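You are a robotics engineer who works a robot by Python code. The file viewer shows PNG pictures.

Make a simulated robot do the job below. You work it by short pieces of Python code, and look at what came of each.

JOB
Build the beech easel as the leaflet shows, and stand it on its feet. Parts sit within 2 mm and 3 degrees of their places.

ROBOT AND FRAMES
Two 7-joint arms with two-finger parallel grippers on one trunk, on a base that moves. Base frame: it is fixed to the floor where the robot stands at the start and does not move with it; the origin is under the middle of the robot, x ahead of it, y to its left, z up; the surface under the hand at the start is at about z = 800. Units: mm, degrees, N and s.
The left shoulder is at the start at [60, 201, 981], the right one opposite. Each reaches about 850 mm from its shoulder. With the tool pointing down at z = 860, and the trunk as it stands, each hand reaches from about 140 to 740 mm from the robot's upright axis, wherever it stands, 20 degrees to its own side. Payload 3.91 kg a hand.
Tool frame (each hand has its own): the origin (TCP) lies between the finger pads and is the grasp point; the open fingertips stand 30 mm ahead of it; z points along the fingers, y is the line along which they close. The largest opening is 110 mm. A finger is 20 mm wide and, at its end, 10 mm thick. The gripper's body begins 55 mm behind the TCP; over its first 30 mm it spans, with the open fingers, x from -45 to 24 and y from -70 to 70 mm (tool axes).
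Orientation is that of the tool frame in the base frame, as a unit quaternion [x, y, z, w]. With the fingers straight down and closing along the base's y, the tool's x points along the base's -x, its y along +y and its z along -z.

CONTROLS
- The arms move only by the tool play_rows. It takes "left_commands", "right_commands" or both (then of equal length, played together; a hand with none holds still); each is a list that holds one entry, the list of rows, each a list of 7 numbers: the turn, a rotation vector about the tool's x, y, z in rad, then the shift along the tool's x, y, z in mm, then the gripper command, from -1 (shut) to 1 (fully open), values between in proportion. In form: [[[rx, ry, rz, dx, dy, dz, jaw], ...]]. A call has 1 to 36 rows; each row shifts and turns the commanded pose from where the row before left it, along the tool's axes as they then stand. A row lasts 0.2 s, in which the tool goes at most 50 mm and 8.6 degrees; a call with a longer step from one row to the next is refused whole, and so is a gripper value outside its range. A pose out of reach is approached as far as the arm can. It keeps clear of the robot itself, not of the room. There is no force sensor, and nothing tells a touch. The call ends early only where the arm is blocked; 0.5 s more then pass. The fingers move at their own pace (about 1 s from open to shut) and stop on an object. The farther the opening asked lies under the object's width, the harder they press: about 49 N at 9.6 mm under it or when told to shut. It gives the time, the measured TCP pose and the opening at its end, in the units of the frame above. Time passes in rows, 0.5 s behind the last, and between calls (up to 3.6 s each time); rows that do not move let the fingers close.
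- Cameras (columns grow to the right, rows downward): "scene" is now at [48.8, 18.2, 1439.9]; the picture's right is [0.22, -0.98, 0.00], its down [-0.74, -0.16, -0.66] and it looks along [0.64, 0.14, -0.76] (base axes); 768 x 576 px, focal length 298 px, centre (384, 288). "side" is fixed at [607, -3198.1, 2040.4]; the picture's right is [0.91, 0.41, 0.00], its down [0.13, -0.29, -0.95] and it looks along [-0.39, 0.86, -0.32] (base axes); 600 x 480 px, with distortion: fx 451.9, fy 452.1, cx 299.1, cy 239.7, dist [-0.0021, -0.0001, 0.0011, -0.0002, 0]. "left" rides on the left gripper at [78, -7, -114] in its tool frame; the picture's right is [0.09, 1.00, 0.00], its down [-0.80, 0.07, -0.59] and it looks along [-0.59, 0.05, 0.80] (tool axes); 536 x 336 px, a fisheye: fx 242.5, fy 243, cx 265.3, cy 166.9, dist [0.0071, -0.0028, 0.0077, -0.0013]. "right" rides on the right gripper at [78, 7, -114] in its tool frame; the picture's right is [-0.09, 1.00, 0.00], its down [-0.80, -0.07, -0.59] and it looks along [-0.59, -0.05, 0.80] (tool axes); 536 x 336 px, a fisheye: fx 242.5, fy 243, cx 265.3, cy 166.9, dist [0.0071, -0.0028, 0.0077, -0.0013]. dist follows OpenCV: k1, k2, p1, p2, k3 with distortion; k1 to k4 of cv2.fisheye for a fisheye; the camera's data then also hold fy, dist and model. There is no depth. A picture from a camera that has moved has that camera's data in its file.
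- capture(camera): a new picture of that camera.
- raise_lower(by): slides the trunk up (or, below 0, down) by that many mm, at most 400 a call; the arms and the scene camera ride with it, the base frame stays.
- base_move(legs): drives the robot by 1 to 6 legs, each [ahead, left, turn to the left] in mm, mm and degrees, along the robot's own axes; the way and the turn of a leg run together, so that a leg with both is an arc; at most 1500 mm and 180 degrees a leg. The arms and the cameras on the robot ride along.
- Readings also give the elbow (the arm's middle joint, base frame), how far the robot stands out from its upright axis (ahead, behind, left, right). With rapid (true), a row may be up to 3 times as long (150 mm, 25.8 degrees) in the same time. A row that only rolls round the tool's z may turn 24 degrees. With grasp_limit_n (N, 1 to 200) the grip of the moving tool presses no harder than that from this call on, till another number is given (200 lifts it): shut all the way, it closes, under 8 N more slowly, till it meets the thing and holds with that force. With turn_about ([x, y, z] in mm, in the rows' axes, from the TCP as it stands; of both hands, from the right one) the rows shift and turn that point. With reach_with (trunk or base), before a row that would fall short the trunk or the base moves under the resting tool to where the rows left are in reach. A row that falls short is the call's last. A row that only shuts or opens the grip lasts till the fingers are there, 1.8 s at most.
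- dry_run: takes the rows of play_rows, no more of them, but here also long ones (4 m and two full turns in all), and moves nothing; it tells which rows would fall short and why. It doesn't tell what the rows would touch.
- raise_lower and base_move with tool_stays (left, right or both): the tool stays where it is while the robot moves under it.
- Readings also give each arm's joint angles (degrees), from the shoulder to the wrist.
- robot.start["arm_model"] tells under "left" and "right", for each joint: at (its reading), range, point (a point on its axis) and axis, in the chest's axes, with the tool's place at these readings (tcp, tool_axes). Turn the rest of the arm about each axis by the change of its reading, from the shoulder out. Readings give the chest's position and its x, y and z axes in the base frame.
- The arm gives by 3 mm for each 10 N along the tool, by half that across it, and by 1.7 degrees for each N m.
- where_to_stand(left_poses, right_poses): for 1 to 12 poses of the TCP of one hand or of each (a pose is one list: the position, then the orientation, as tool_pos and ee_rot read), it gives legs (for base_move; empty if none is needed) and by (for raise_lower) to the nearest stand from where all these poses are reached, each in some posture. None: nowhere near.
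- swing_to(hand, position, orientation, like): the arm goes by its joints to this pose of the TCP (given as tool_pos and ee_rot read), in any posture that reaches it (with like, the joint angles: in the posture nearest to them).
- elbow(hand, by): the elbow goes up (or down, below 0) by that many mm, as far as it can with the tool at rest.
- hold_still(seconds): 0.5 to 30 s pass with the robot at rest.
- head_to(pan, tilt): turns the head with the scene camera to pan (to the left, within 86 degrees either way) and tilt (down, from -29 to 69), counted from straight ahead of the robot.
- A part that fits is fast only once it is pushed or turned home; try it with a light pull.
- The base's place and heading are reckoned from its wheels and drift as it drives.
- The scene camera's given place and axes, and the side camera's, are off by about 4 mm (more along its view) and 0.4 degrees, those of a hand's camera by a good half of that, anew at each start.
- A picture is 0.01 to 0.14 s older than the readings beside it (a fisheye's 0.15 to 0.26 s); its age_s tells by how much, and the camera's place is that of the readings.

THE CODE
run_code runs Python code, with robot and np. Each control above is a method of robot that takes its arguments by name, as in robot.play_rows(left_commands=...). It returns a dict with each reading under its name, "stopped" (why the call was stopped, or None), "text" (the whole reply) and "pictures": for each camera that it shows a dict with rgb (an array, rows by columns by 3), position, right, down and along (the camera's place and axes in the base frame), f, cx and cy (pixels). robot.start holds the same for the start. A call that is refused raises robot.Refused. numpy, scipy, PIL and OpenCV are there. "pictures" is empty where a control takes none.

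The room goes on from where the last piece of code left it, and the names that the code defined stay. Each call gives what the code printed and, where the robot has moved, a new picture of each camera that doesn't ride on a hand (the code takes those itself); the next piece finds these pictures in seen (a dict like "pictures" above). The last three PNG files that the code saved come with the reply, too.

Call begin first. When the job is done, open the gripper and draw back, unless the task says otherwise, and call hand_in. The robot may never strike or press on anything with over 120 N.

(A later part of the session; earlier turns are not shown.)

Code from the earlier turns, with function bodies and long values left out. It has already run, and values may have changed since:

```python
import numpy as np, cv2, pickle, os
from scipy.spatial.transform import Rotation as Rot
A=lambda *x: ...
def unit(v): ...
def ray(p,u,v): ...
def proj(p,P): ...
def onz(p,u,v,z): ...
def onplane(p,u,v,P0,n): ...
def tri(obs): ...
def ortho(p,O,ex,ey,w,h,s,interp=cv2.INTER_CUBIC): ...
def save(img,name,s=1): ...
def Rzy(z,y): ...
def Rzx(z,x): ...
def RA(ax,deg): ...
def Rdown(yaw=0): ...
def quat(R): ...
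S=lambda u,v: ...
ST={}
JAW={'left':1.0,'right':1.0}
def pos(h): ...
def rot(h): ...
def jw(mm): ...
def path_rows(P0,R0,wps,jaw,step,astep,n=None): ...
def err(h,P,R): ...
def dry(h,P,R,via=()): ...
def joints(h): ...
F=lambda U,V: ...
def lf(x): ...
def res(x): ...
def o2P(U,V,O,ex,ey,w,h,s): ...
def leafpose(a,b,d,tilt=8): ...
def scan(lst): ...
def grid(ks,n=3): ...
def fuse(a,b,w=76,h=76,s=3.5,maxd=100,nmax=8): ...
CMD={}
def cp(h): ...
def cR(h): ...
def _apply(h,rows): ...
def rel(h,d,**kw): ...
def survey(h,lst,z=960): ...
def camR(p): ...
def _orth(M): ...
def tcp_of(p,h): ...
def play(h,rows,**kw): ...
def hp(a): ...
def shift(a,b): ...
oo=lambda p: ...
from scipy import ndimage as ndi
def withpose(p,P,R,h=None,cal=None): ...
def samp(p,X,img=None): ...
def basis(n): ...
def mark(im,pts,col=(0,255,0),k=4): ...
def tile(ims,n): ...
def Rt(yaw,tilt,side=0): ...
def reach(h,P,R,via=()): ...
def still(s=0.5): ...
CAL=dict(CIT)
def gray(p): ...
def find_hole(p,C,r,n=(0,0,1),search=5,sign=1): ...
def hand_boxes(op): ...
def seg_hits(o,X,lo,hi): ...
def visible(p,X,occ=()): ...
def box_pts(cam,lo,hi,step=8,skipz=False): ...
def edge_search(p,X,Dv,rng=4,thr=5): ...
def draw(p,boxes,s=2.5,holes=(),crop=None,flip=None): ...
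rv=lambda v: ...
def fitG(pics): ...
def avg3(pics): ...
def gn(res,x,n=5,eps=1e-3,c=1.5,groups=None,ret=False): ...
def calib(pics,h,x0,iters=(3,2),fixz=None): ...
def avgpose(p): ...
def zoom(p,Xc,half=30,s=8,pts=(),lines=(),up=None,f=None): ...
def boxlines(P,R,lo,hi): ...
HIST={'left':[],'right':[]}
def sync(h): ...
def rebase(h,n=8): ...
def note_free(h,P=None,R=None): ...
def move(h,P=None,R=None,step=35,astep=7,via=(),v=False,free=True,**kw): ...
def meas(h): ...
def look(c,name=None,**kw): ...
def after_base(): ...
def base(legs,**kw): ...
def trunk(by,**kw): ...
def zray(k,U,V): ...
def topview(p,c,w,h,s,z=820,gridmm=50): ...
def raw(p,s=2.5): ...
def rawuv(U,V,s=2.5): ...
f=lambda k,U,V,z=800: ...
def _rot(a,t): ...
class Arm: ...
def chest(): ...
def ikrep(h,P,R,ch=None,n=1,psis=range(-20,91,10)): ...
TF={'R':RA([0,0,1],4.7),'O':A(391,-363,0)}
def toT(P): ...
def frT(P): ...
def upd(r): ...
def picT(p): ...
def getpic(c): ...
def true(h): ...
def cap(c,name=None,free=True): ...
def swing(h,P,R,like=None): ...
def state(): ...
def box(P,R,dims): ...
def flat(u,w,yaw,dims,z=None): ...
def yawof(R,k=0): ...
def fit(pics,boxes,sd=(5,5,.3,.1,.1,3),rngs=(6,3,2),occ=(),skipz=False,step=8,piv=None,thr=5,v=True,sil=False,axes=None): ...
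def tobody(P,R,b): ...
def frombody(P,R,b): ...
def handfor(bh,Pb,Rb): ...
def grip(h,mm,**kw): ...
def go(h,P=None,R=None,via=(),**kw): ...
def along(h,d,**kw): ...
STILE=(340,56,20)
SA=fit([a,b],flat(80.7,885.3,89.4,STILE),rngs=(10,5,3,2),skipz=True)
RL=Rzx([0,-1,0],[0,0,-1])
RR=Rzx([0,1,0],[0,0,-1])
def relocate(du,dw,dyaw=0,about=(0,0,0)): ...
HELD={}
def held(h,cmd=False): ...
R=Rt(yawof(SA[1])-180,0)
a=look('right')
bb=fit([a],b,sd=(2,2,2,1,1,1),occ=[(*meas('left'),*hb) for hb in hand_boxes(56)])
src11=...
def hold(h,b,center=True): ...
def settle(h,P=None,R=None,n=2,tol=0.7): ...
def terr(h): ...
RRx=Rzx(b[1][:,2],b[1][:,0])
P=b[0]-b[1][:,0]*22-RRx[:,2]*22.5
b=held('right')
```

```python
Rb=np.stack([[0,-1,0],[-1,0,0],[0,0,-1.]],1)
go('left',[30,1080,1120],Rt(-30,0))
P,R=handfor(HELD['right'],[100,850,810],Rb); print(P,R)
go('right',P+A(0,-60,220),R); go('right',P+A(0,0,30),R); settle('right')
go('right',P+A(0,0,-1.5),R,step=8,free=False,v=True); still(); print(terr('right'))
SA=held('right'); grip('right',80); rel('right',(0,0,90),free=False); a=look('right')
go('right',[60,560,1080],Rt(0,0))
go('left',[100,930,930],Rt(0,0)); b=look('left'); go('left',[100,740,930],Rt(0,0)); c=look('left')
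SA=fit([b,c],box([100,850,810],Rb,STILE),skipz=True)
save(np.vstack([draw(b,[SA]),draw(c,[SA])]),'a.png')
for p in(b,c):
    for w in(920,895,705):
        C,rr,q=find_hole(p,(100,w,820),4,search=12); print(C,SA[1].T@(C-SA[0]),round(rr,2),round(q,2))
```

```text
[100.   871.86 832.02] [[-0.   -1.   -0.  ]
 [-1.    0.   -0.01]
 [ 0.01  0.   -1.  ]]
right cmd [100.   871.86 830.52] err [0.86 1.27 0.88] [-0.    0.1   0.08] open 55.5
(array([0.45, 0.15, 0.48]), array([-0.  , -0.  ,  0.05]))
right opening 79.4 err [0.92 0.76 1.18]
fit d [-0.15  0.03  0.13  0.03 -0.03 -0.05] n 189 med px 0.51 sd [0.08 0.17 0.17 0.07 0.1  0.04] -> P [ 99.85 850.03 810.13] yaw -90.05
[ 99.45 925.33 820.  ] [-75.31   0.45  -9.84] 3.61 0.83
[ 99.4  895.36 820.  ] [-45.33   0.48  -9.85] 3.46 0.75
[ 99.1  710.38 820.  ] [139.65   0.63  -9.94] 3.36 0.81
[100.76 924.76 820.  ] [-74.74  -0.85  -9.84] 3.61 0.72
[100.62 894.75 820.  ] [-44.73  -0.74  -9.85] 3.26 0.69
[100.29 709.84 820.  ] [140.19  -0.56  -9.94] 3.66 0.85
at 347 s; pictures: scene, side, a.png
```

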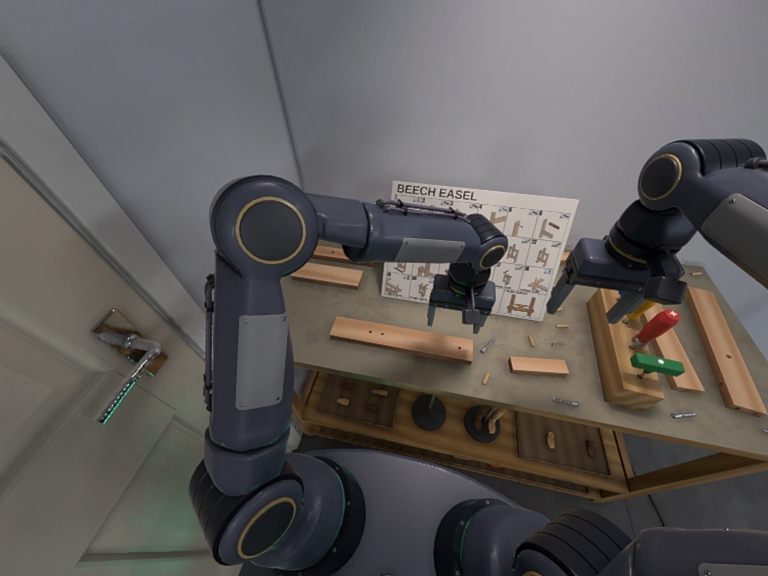

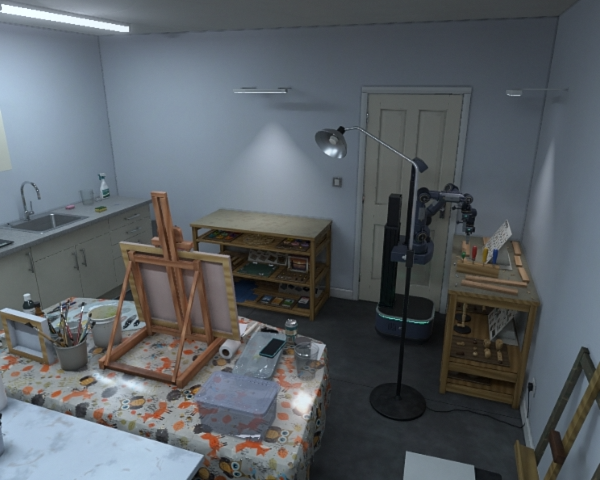

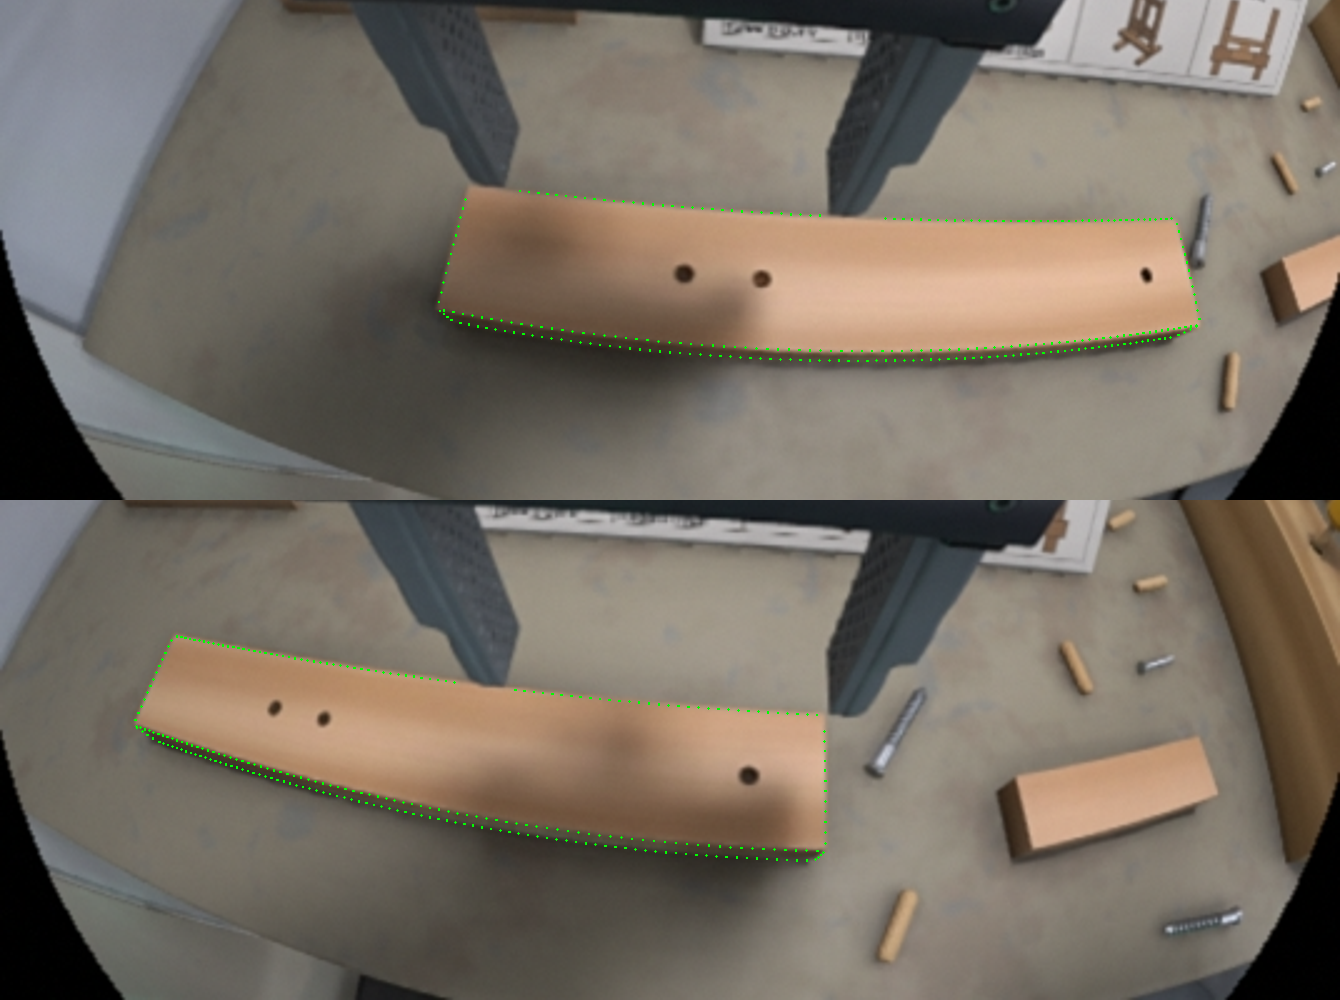

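```python
src12=r'''
def find_dowel(p,c,w=60,z=804,s=4):
    im=ortho(p,A(c[0],c[1],z),(0,-1,0),(-1,0,0),w,w,s); f=cv2.GaussianBlur(im.astype(np.float32),(0,0),1.5)
    ch=(f[...,0]-0.35*f[...,2]-0.65*f[...,1])/(f.mean(2)+15); bg=np.median(ch); 
    H=ch.shape[0]; yy,xx=np.mgrid[:H,:H]; near=np.hypot(yy-H/2,xx-H/2)<18*s
    top=np.percentile(ch[near],96); lab,n=ndi.label(ch>(bg+top)/2)
    best=None
    for k in range(1,n+1):
        m=lab==k
        if m.sum()<100*s*s or m.sum()>500*s*s: continue
        d=np.hypot(yy[m].mean()-H/2,xx[m].mean()-H/2)
        if best is None or d<best[0]: best=(d,m)
    m=best[1]; X=np.c_[c[0]+w/2-yy[m]/s,c[1]+w/2-xx[m]/s]; C=X.mean(0); u_,s_,vt=np.linalg.svd(X-C,full_matrices=False); d=vt[0]*np.sign(vt[0][0])
    L,W=s_/np.sqrt(len(X))*np.sqrt(12); 
    C=A(C[0],C[1],z); d=A(d[0],d[1],0); to=lambda P:((c[1]+w/2-P[1])*s,(c[0]+w/2-P[0])*s)
    DBG.append(mark(im,[to(C),to(C+d*L/2),to(C-d*L/2)])); del DBG[:-12]
    print('dowel',C,'yaw %.1f L %.1f W %.1f'%(np.degrees(np.arctan2(d[1],d[0])),L,W))
    return C,d,L
DBG=[]
'''
open('h12.py','w').write(src12); exec(src12)
go('left',[85,650,890],Rt(-20,0)); a=look('left'); 
go('left',[140,650,890],Rt(-20,0)); b=look('left')
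for p in(c,a): D1=find_dowel(p,(53,640))
save(topview(b,(130,640),100,100,8,z=805,gridmm=10),'a.png'); save(tile(DBG,4),'b.png',2)
for yaw in(-135,-90,-45,0,45,90,135,180):
    print(yaw,'L',ikrep('left',[100,925,860],Rt(yaw,-45)),'   R',ikrep('right',[100,925,860],Rt(yaw,-45)))
```

```text
Traceback (most recent call last):
  File "code36", line 23, in <module>
    go('left',[85,650,890],Rt(-20,0)); a=look('left');
    ~~^^^^^^^^^^^^^^^^^^^^^^^^^^^^^^^
RuntimeError: not in reach: left hand would fall short: row 2 (row 2: the arm would meet the other arm; short by 6.0 mm and 1.0 degrees; the last pose is in reach with the trunk moved by 50.0 mm; with reach_with the robot looks for a place from which the rows are in reach)
at 347 s; pictures: scene, side
```

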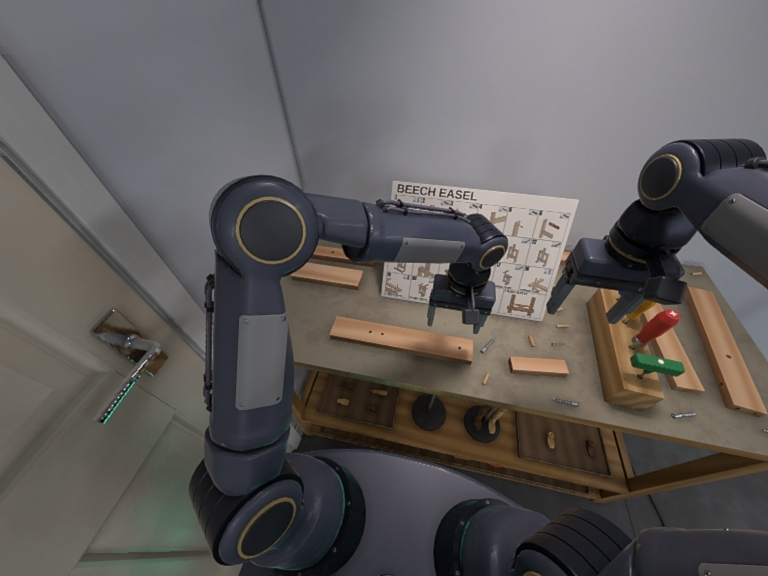

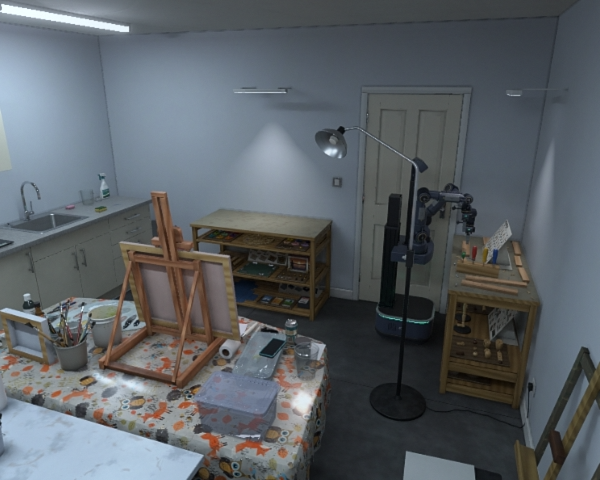

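```python
PARK={'right':(A(0,420,1120),Rt(0,0)),'left':(A(20,1060,1100),Rt(0,0))}
go('right',*PARK['right'])
go('left',[85,650,890],Rt(-20,0)); a=look('left'); 
go('left',[140,650,890],Rt(-20,0)); b=look('left')
for p in(c,a): D1=find_dowel(p,(53,640))
save(topview(b,(130,640),100,100,8,z=805,gridmm=10),'a.png'); save(tile(DBG,4),'b.png',2)
for yaw in(-135,-90,-45,0,45,90,135,180):
    print(yaw,'L',ikrep('left',[100,925,860],Rt(yaw,-45)),'   R',ikrep('right',[100,925,860],Rt(yaw,-45)))
```

```text
dowel [ 44.07 646.54 804.  ] yaw -22.2 L 29.9 W 8.6
dowel [ 44.28 647.05 804.  ] yaw -21.8 L 30.3 W 9.3
-135 L l m29 psi-20 [-72  53 -49 123 125 -29 127] el[-179  819 1262]    R r m38 psi-20 [ -75   57  -43  114  -51  -22 -119] el[-190  778 1250]
-90 L l m51 psi-20 [-60  60 -44 100 -22  64 -51] el[-118  807 1227]    R r m51 psi-20 [-59  59 -45 101  87  57  56] el[-116  762 1229]
-45 L l m25 psi-20 [-45  65 -44  81  -3  90 -32] el[ -47  835 1191]    R r m48 psi40 [-13  65  24  73   4  67  76] el[  34  598 1141]
0 L l m18 psi10 [-15  55 -12  76  -2  97  12] el[   2  990 1190]    R r m8 psi30 [-28  81  13  39   0 107  45] el[  29  716 1088]
45 L l m36 psi30 [13 45 14 88  3 79 49] el[ -31 1121 1189]    R right none
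90 L l m42 psi-10 [-26  41 -49 110  60  68  35] el[ -65  986 1256]    R r m10 psi-20 [-62  86 -31  42 -10 105 -44] el[-108  860 1104]
135 L l m20 psi-20 [ -49   43  -68  132  -77  -54 -141] el[-110  909 1273]    R r m46 psi-10 [-71  71 -21  76 -36  69 -59] el[-159  831 1190]
180 L l m13 psi-20 [ -69   46  -61  139  -11  -23 -146] el[-175  855 1280]    R r m49 psi-10 [-75  58 -24 103 113 -30 116] el[-188  785 1244]
at 353 s; pictures: scene, side, a.png, b.png
```

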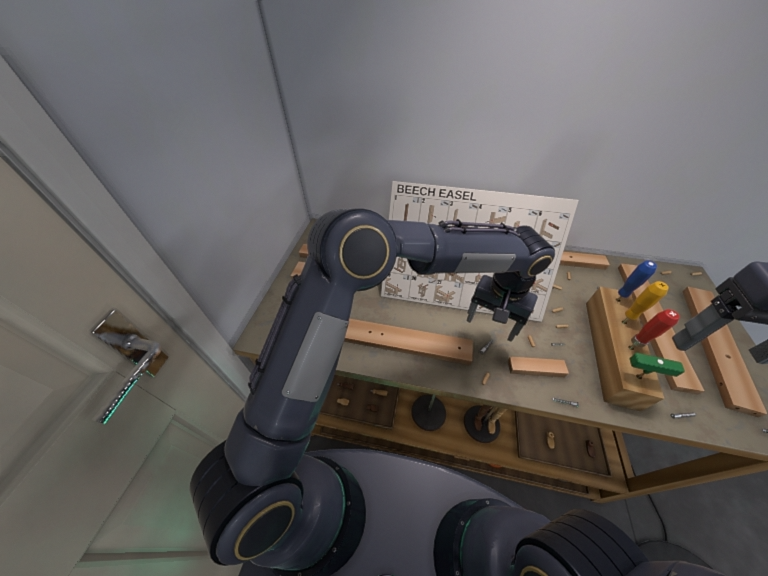

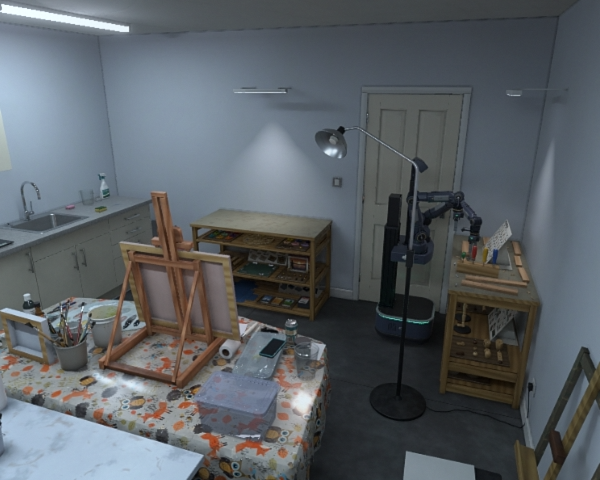

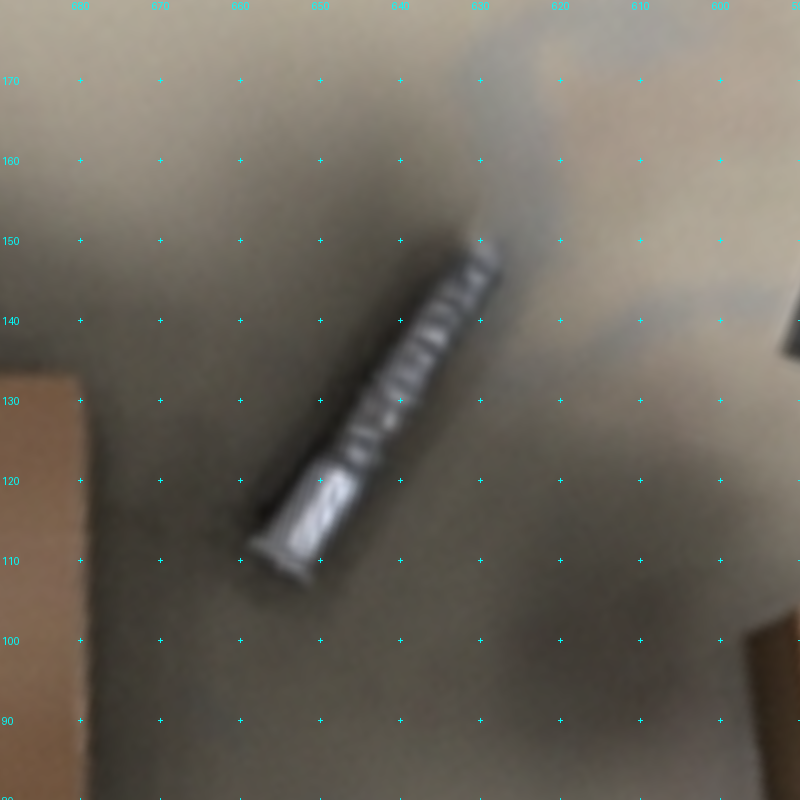

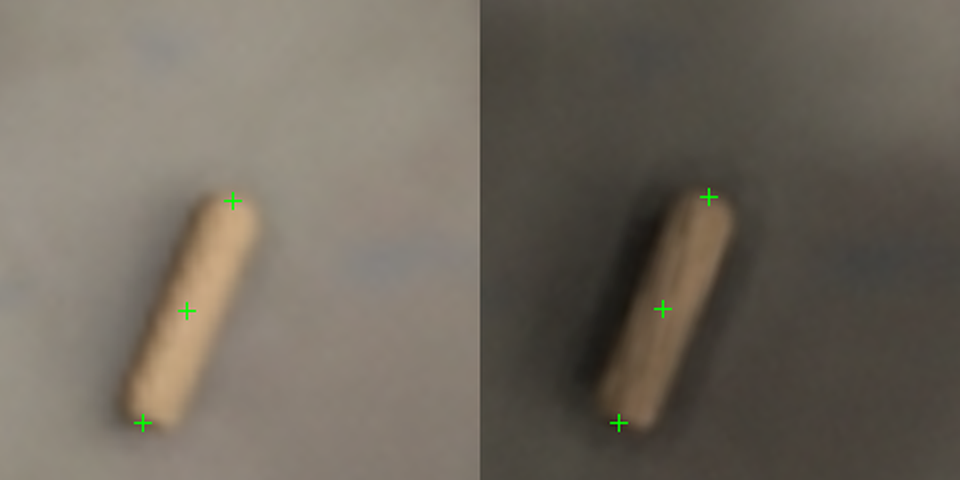

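```python
src13=r'''
def pick_pose(C,d,back,cam_down=True,tilt=45,h0=0.5):
    """hand leaning along d; its lowest finger corner lies 'back' mm behind C, h0 over the bench"""
    yaw=np.degrees(np.arctan2(d[1],d[0]))
    R=Rt(yaw,tilt) if cam_down else Rt(yaw+180,-tilt)
    corner=A(10 if cam_down else -10,0,30); K=A(C[0],C[1],800+h0)-A(d)*back
    return K-R@corner,R
def cyl_lines(p,C,d,L,r):
    n=unit(np.cross(d,C-p['position'])); a=C-d*L/2; b=C+d*L/2
    return [(a+n*r,b+n*r),(a-n*r,b-n*r),(a+n*r,a-n*r),(b+n*r,b-n*r)]
PIN={}
def pin_world(h,pose=None):
    P,R=pose or meas(h); c,d,L,r=PIN[h]; return P+R@c,R@d,L,r
def show_pin(p,h,half=25,s=8,pts=(),pose=None):
    C,d,L,r=pin_world(h,pose or ((p['P'],p['R']) if p.get('hand')==h else None))
    return zoom(p,C+d*L/4,half,s,lines=cyl_lines(p,C,d,L,r),pts=pts)
'''
open('h13.py','w').write(src13); exec(src13)
C,d,L=D1; P,R=pick_pose(C,d,10); print(ikrep('left',P,R))
grip('left',30)
go('left',P+A(0,0,70),R); state(); go('left',P+A(0,0,12),R); print(settle('left')); a=look('left')
D1b=find_dowel(a,C[:2])
save(np.hstack([zoom(a,C,40,6,lines=cyl_lines(a,C,d,30,4),pts=[P+R@A(10,0,30)]),cv2.resize(DBG[-1],(480,480))]),'a.png')
```

```text
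l m30 psi-20 [-89  60 -33 122  48 -15  -4] el[-257  774 1243]
left opening 30.2 err [0.16 0.56 0.9 ]
left [ 20.2 654.8 899.2] z [ 0.66 -0.26 -0.71] x [-0.66  0.26 -0.71] op 30.2 q [-70.2  40.7  -9.4 120.2 -91.5  30.1 120.9] el [-192.39  884.49 1292.8 ]
right [   0.19  423.56 1119.7 ] z [ 0. -0. -1.] x [-1.  0. -0.] op 79.4 q [-29.9  -8.9 -31.2  89.1 -25.1  97.1  -4.5] el [-310.95  448.04 1281.8 ]
robot [-319.33  789.17    0.2 ] chest z 979.5 t 356.2
(array([ 0.26,  0.48, -0.17]), array([-0.23, -0.08,  0.02]))
dowel [ 45.39 646.03 804.  ] yaw -21.6 L 39.4 W 7.3
at 360 s; pictures: scene, side, a.png
```

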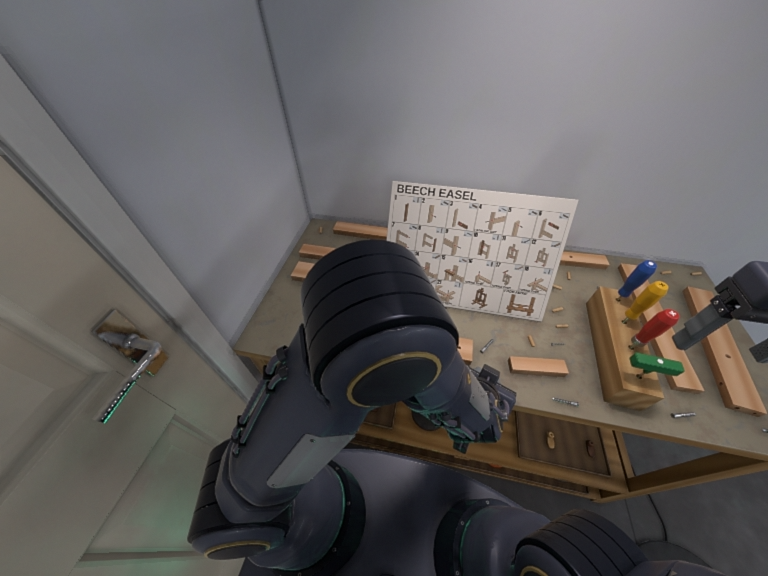

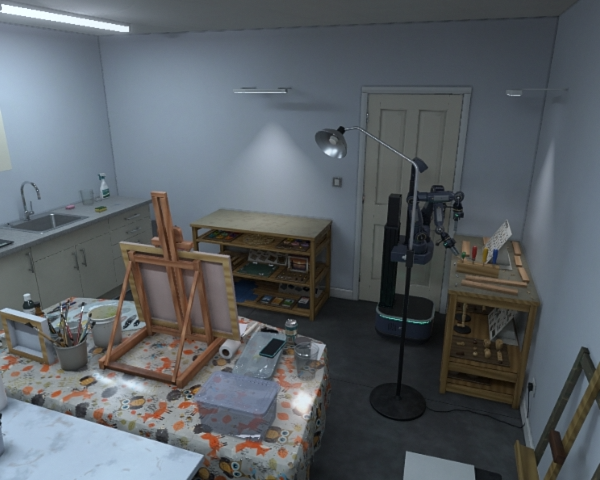

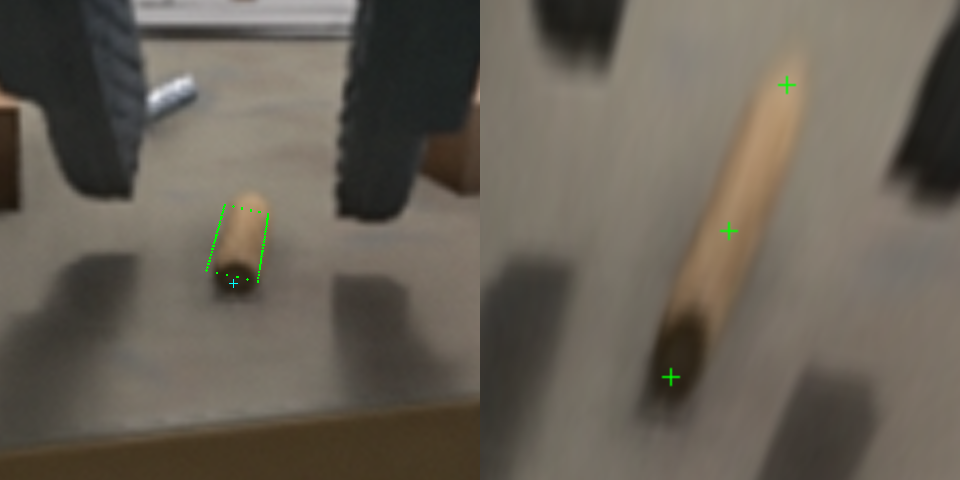

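```python
go('left',P+A(0,0,-0.8),R,step=6,free=False); still(); print(terr('left'),meas('left')[0]-P)
grip('left',12); grip('left',0); Pm,Rm=meas('left'); print(Pm-P)
c=Rm.T@(C-Pm); c[1]=0; dd=Rm.T@d; dd[1]=0; PIN['left']=[c,unit(dd),30,4]; print(PIN['left'])
rel('left',(0,0,25),step=10,free=False); a=look('left'); print(ST['left_opening'])
save(show_pin(a,'left'),'a.png')
```

```text
(array([1.01, 0.49, 0.24]), array([-0.22, -0.06,  0.07])) [ 1.01  0.49 -0.56]
left opening 11.9 err [1.36 1.26 0.22]
left opening 6.4 err [ 2.64  0.96 -0.78]
[ 1.85  0.82 -0.92]
[array([ 0.95,  0.  , 32.94]), array([-0.7 ,  0.  ,  0.71]), 30, 4]
6.4
at 366 s; pictures: scene, side, a.png
```

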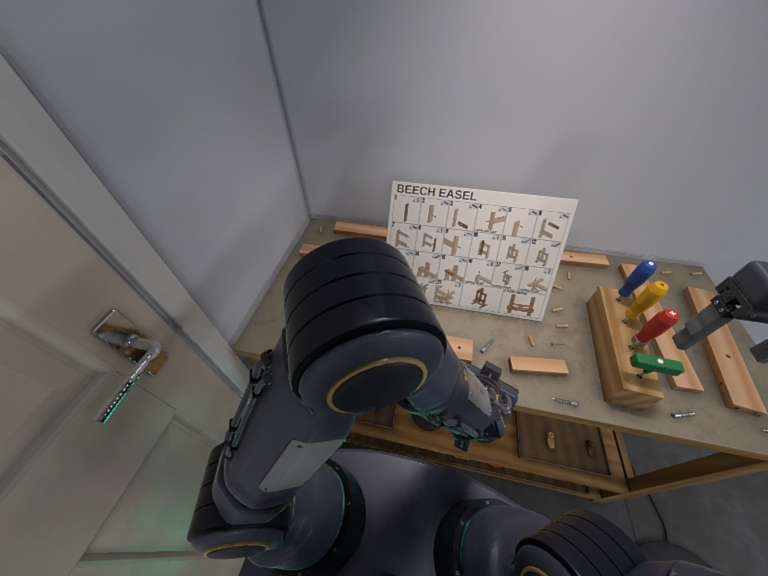

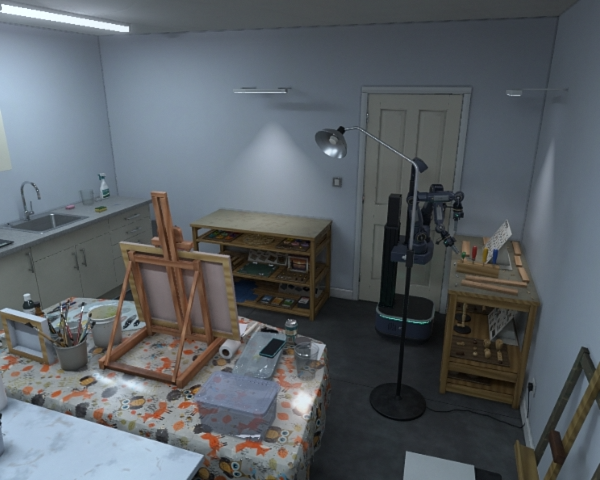

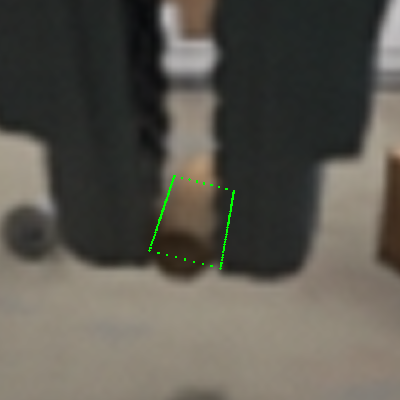

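```python
def viewpose(h,X,yaw,elev,dist,off=18,up=False):
    """camera looks at X from dist, elev degrees downward, towards yaw; X seen 'off' degrees from the tool's z"""
    dv=RA([0,0,1],yaw)@A(np.cos(np.radians(elev)),0,-np.sin(np.radians(elev)))
    R=Rt(yaw+180,-(90-elev+off)) if up else Rt(yaw,90-elev-off)
    return A(X)-dv*dist-R@CAL[h][0],R
def pin_pose(h,tip,R0,axis=(0,0,-1)):
    """hand pose near R0 with the held pin along axis and its tip at tip"""
    c,d,L,r=PIN[h]; a=R0@d; cr=np.cross(a,A(axis)); R=Rot.from_rotvec(unit(cr)*np.arcsin(np.linalg.norm(cr))).as_matrix()@R0 if np.linalg.norm(cr)>1e-9 else R0
    return A(tip)-R@(c+d*L/2),R
H1=SA[0]+SA[1]@A(-75,0,-10); print(H1)
rel('left',(0,0,60)); go('left',[100,800,960],Rt(-10,0)); r=upd(robot.elbow(hand='left',by=-30)); still(); sync('left'); state()
P,R=pin_pose('left',H1+A(0,0,60),Rt(90,-45))
go('left',[100,900,960],Rt(90,-10)); go('left',P,R); go('left',P-A(0,0,45),R,step=15); print(settle('left')); state()
Pv,Rv=viewpose('right',H1+A(0,0,15),35,18,215); print(Pv,ikrep('right',Pv,Rv))
go('right',[0,600,1020],Rt(20,10)); go('right',Pv+A(-10,-30,40),Rv); go('right',Pv,Rv); state()
a=look('left'); b=look('right')
save(np.hstack([show_pin(a,'left',35,8,pts=[H1]),show_pin(b,'left',35,8,pts=[H1])]),'a.png')
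```

```text
[ 99.91 925.02 820.16]
left [101.46 802.34 957.8 ] z [-0. -0. -1.] x [-0.98  0.18  0.  ] op 6.4 q [-10.1  36.1  33.1  92.7 -35.3  73.9  45.5] el [ -70.03 1049.92 1251.6 ]
right [   0.61  423.83 1119.5 ] z [ 0. -0. -1.] x [-1.  0. -0.] op 79.4 q [-29.9  -9.  -31.2  89.3 -25.1  97.1  -4.5] el [-310.39  448.8  1286.4 ]
robot [-319.33  789.17    0.2 ] chest z 982.0 t 370.7
(array([ 0.5 , -0.89,  0.48]), array([ 0.14,  0.13, -0.49]))
left [ 99.79 947.96 873.9 ] z [-0.01 -0.7  -0.71] x [-0.   -0.71  0.7 ] op 6.4 q [ 28.4  29.5  20.1 108.5  18.8  50.   66.4] el [-116.3 1165.6 1230.3]
right [   0.67  424.53 1119.8 ] z [ 0. -0. -1.] x [-1.  0. -0.] op 79.4 q [-29.9  -9.  -31.2  89.2 -25.1  97.1  -4.5] el [-310.39  448.8  1286.4 ]
robot [-319.33  789.17    0.2 ] chest z 981.9 t 380.1
[ 48.76 880.51 896.53] r m20 psi-20 [-88  49 -46 132  -8 -26  29] el[-254  750 1278]
left [ 99.9  949.26 873.9 ] z [-0.01 -0.7  -0.71] x [-0.   -0.71  0.7 ] op 6.4 q [ 28.4  29.3  20.1 108.6  18.9  50.   66.4] el [-119.29 1165.85 1230.1 ]
right [ 49.23 882.19 894.7 ] z [ 0.67  0.46 -0.58] x [-0.48 -0.33 -0.81] op 79.4 q [ -46.1   36.7    2.7  131.5 -142.    35.9  144.3] el [-123.78  631.62 1288.7 ]
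robot [-319.33  789.17    0.2 ] chest z 979.5 t 385.9
at 387 s; pictures: scene, side, a.png
```

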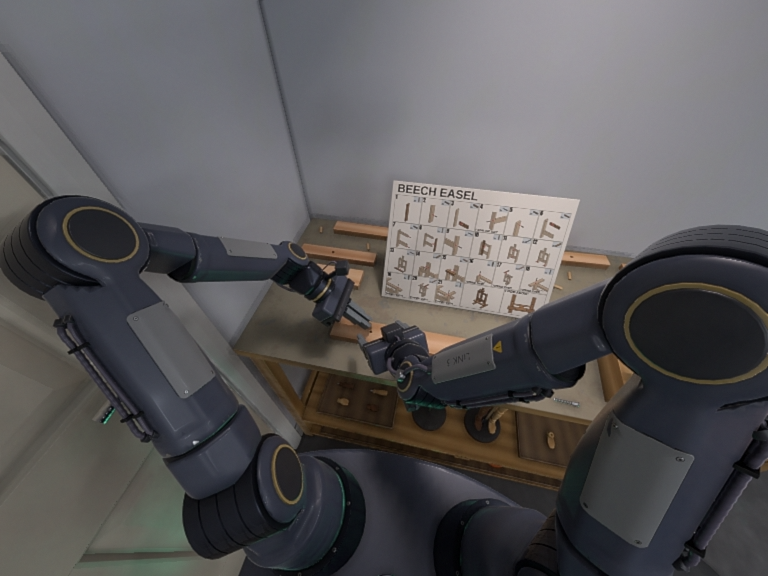

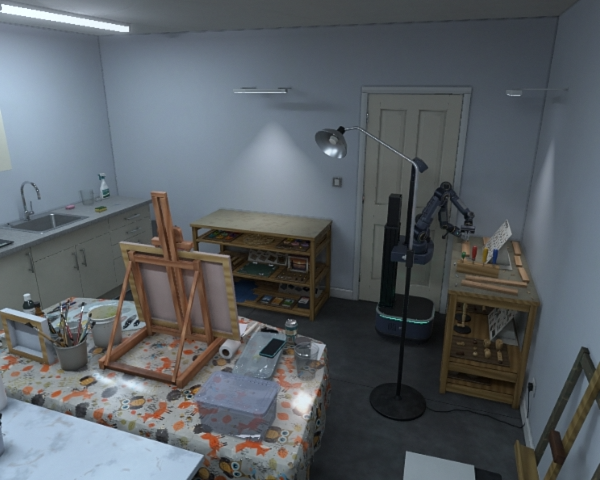

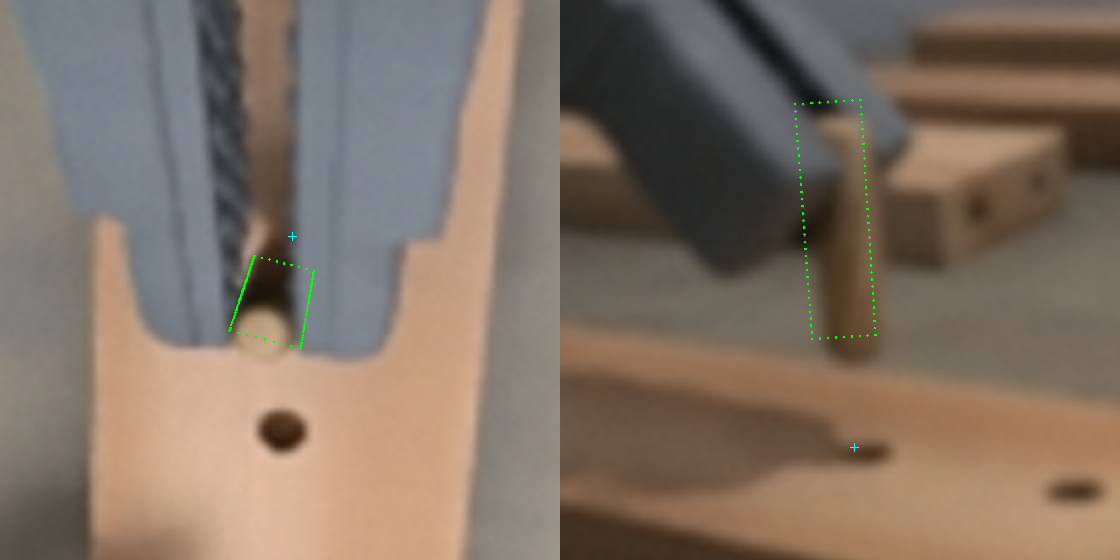

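```python
def elbow(h,by):
    P,R=cp(h),cR(h); H=HIST[h]; r=upd(robot.elbow(hand=h,by=float(by))); still(); Pm,Rm=meas(h); print(h,'elbow',ST[h+'_elbow'],'tool off',Pm-P); sync(h)
elbow('left',40)
P,R=pin_pose('left',H1+A(0,0,4),Rt(90,-45))
go('left',P+A(0,0,8),R,step=10); settle('left'); go('left',P,R,step=5); print(settle('left'))
a=look('left'); b=look('right')
print(find_hole(a,SA[0]+SA[1]@A(-45,0,-10),3.6,search=3),SA[0]+SA[1]@A(-45,0,-10))
save(np.hstack([show_pin(a,'left',35,8,pts=[H1]),show_pin(b,'left',25,11.2,pts=[H1])]),'a.png')
```

```text
left elbow [-105.47 1104.51 1255.2 ] tool off [ 0.32  0.29 -0.07]
(array([-1.08, -1.19, -0.89]), array([ 0.07, -0.15,  0.06]))
(array([100.44, 895.13, 820.15]), 3.343936523490064, np.float32(0.93954635)) [ 99.88 895.02 820.15]
at 395 s; pictures: scene, side, a.png
```

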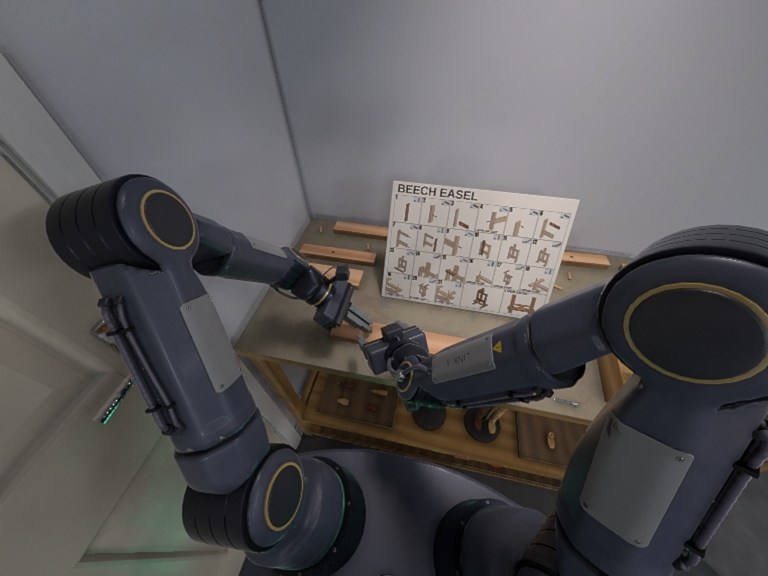

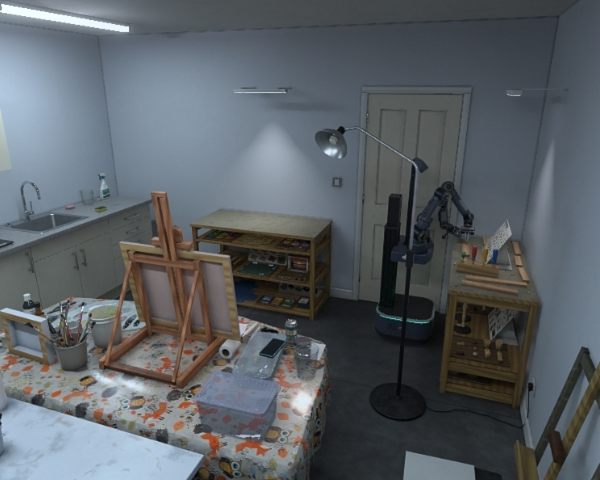

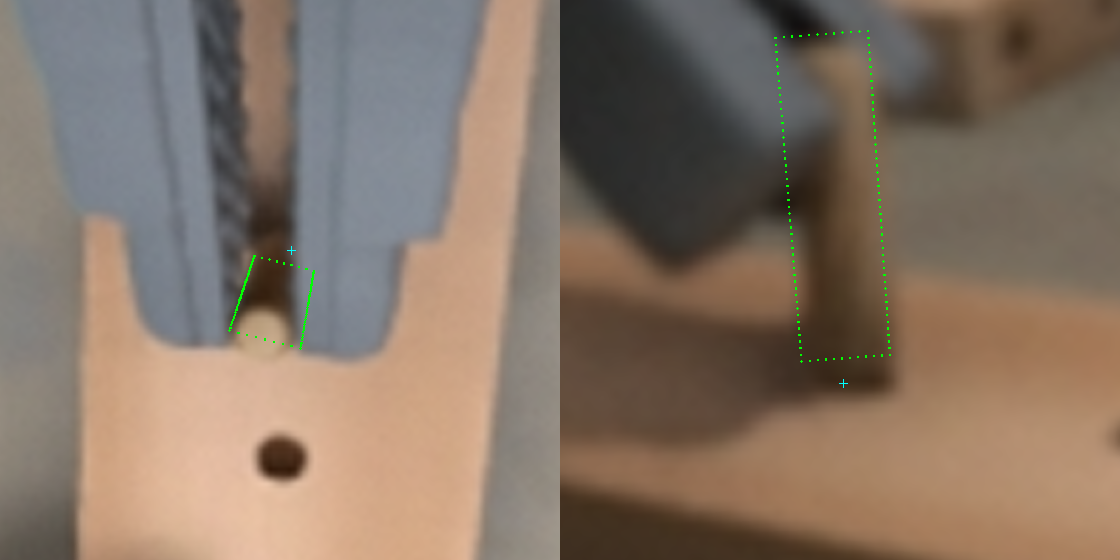

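```python
def tipnow(h):
    C,d,L,r=pin_world(h); return C+d*L/2
rel('left',(1.2,0.6,-1),free=False); still(); print(tipnow('left')-H1,terr('left')[0])
for i in range(4):
    rel('left',(0,0,-2.5),free=False); still(); e=terr('left'); print(tipnow('left')-H1,e[0],e[1])
    if e[0][2]>3: break
a=look('left',free=False); b=look('right')
save(np.hstack([show_pin(a,'left',35,8,pts=[H1]),show_pin(b,'left',25,11.2,pts=[H1])]),'a.png')
```

```text
[ 0.43 -0.21  2.3 ] [-0.87 -0.85 -0.68]
[ 1.15  1.09 -0.57] [-0.15  0.45 -1.04] [ 0.07 -0.12  0.06]
[ 0.62  0.61 -1.95] [-0.74  0.01  0.04] [-0.01 -0.14  0.16]
[ 2.02 -0.65 -3.4 ] [ 0.73 -1.05  0.97] [-0.31 -0.04  0.16]
left cmd [101.11 949.49 850.88] err [-1.29 -1.23  3.22] [-0.43 -0.16  0.19] open 6.4
[ 0.73  0.09 -4.69] [-0.65 -0.23  2.13] [-0.43 -0.15  0.2 ]
at 401 s; pictures: scene, side, a.png
```

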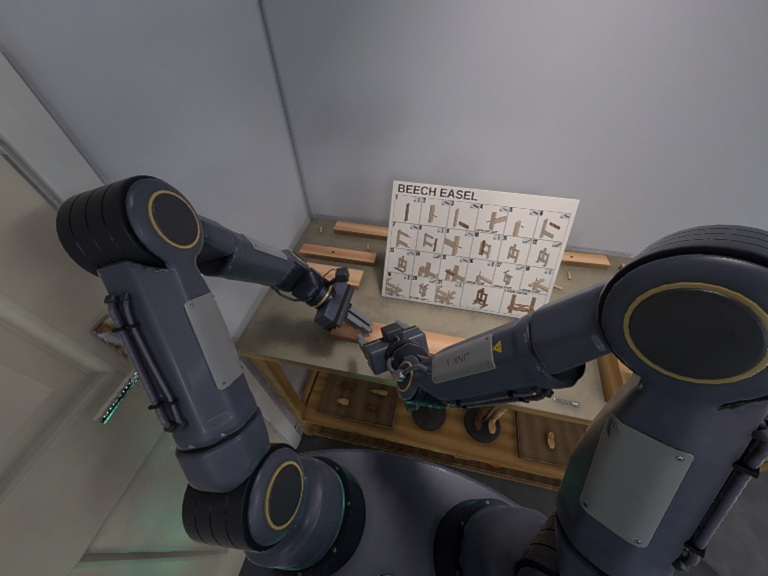

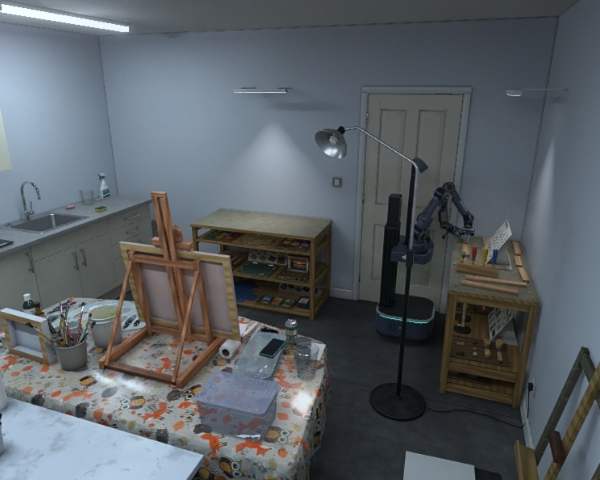

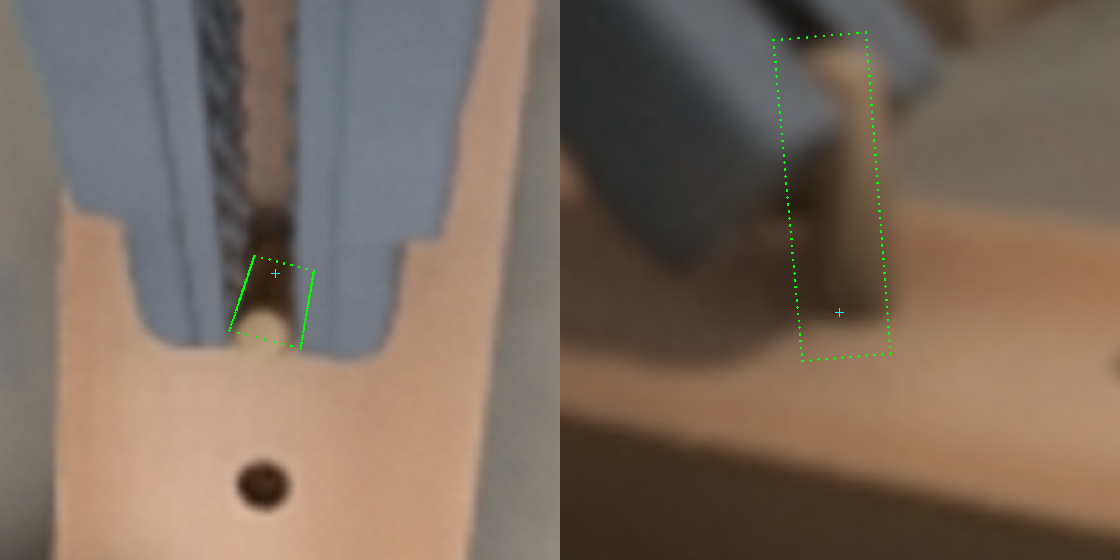

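```python
def force(h,e=None):
    e=terr(h)[0] if e is None else e; R=cR(h); t=R.T@e; return R@(t*A(1/.15,1/.15,1/.3))
for i in range(4):
    rel('left',(0,0,-2),free=False,v=False); still(); e=terr('left'); t=tipnow('left')-H1; print(t,e[0],e[1],force('left',e[0]))
    if e[0][2]>7 or t[2]<-9: break
a=look('left',free=False); b=look('right')
save(np.hstack([show_pin(a,'left',35,8,pts=[H1]),show_pin(b,'left',25,11.2,pts=[H1])]),'a.png')
```

```text
left cmd [101.11 949.49 848.88] err [-1.39 -1.22  4.72] [-0.61 -0.18  0.12] open 6.4
[ 1.13 -0.55 -5.24] [-0.34 -0.73  3.48] [-0.65 -0.25  0.26] [-2.28 -9.44 18.58]
left cmd [101.11 949.49 846.88] err [-0.82 -0.36  5.62] [-0.65 -0.3   0.26] open 6.4
[ 1.01  0.51 -5.61] [-0.33  0.39  5.09] [-0.72 -0.17  0.06] [-2.18 -6.53 24.71]
left cmd [101.11 949.49 844.88] err [-0.19 -0.01  5.32] [-0.98 -0.32  0.18] open 6.4
[ 1.77  0.46 -7.18] [0.31 0.43 5.45] [-0.87 -0.37  0.06] [ 2.05 -6.94 26.47]
left cmd [101.11 949.49 842.88] err [-0.34 -1.81  7.22] [-0.9  -0.31  0.  ] open 6.4
[ 2.17  0.04 -8.15] [0.8  0.1  6.42] [-1.01 -0.28 -0.02] [  5.34 -10.2   31.84]
at 405 s; pictures: scene, side, a.png
```

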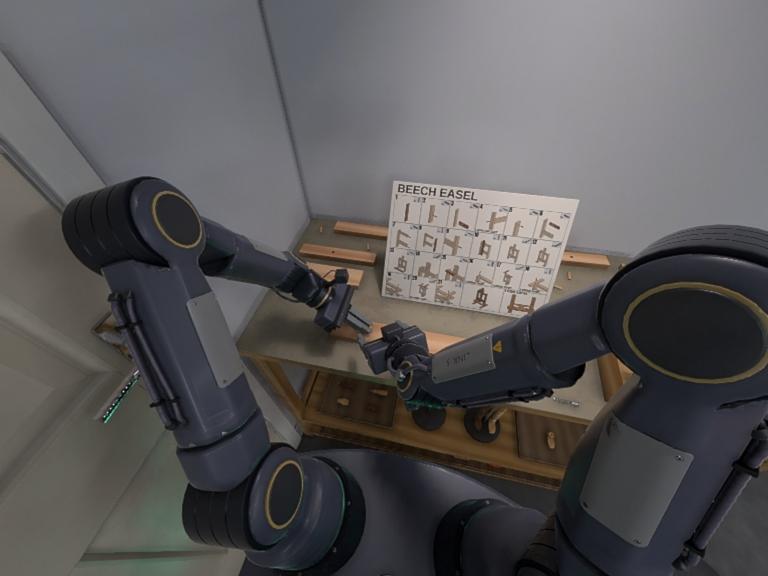

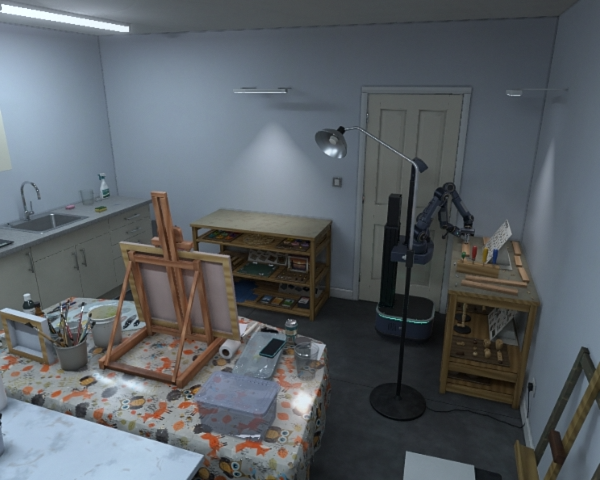

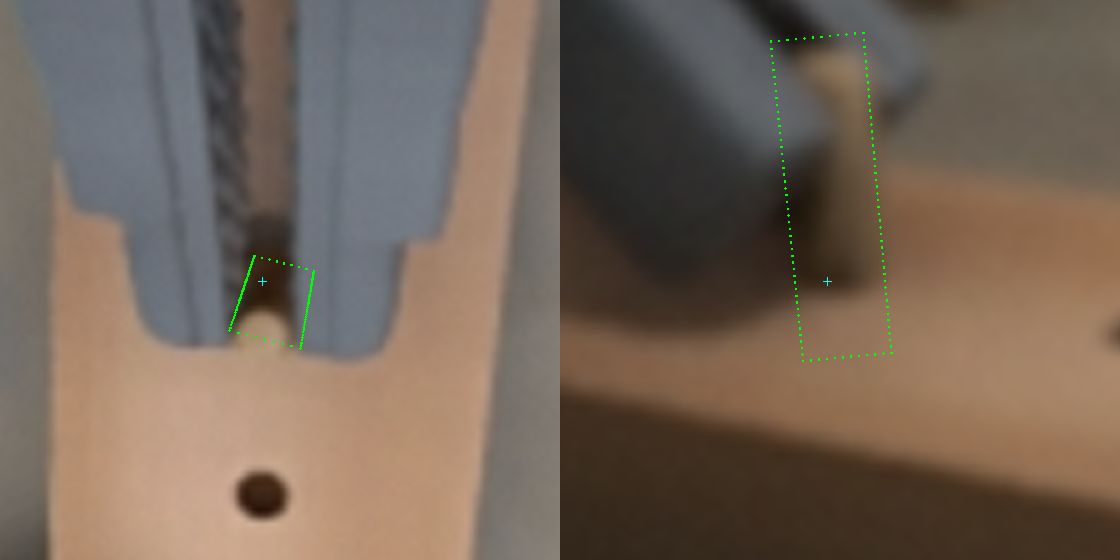

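```python
rel('left',(0,0,5.5),free=False); grip('left',30); move('left',cp('left')+A(0,40,45),free=False)
b=look('right'); a=look('left')
def upright(H,h,r=4): return (H+A(0,0,h/2),A(0,0,1),h,r)
sc=[H1+A(0,0,z) for z in(0,15,20,25)]
save(np.hstack([zoom(a,H1+A(0,0,10),25,11.2,pts=sc),zoom(b,H1+A(0,0,10),25,11.2,pts=sc)]),'a.png')
```

```text
left opening 30.1 err [-2.45 -0.73  0.72]
at 409 s; pictures: scene, side, a.png
```

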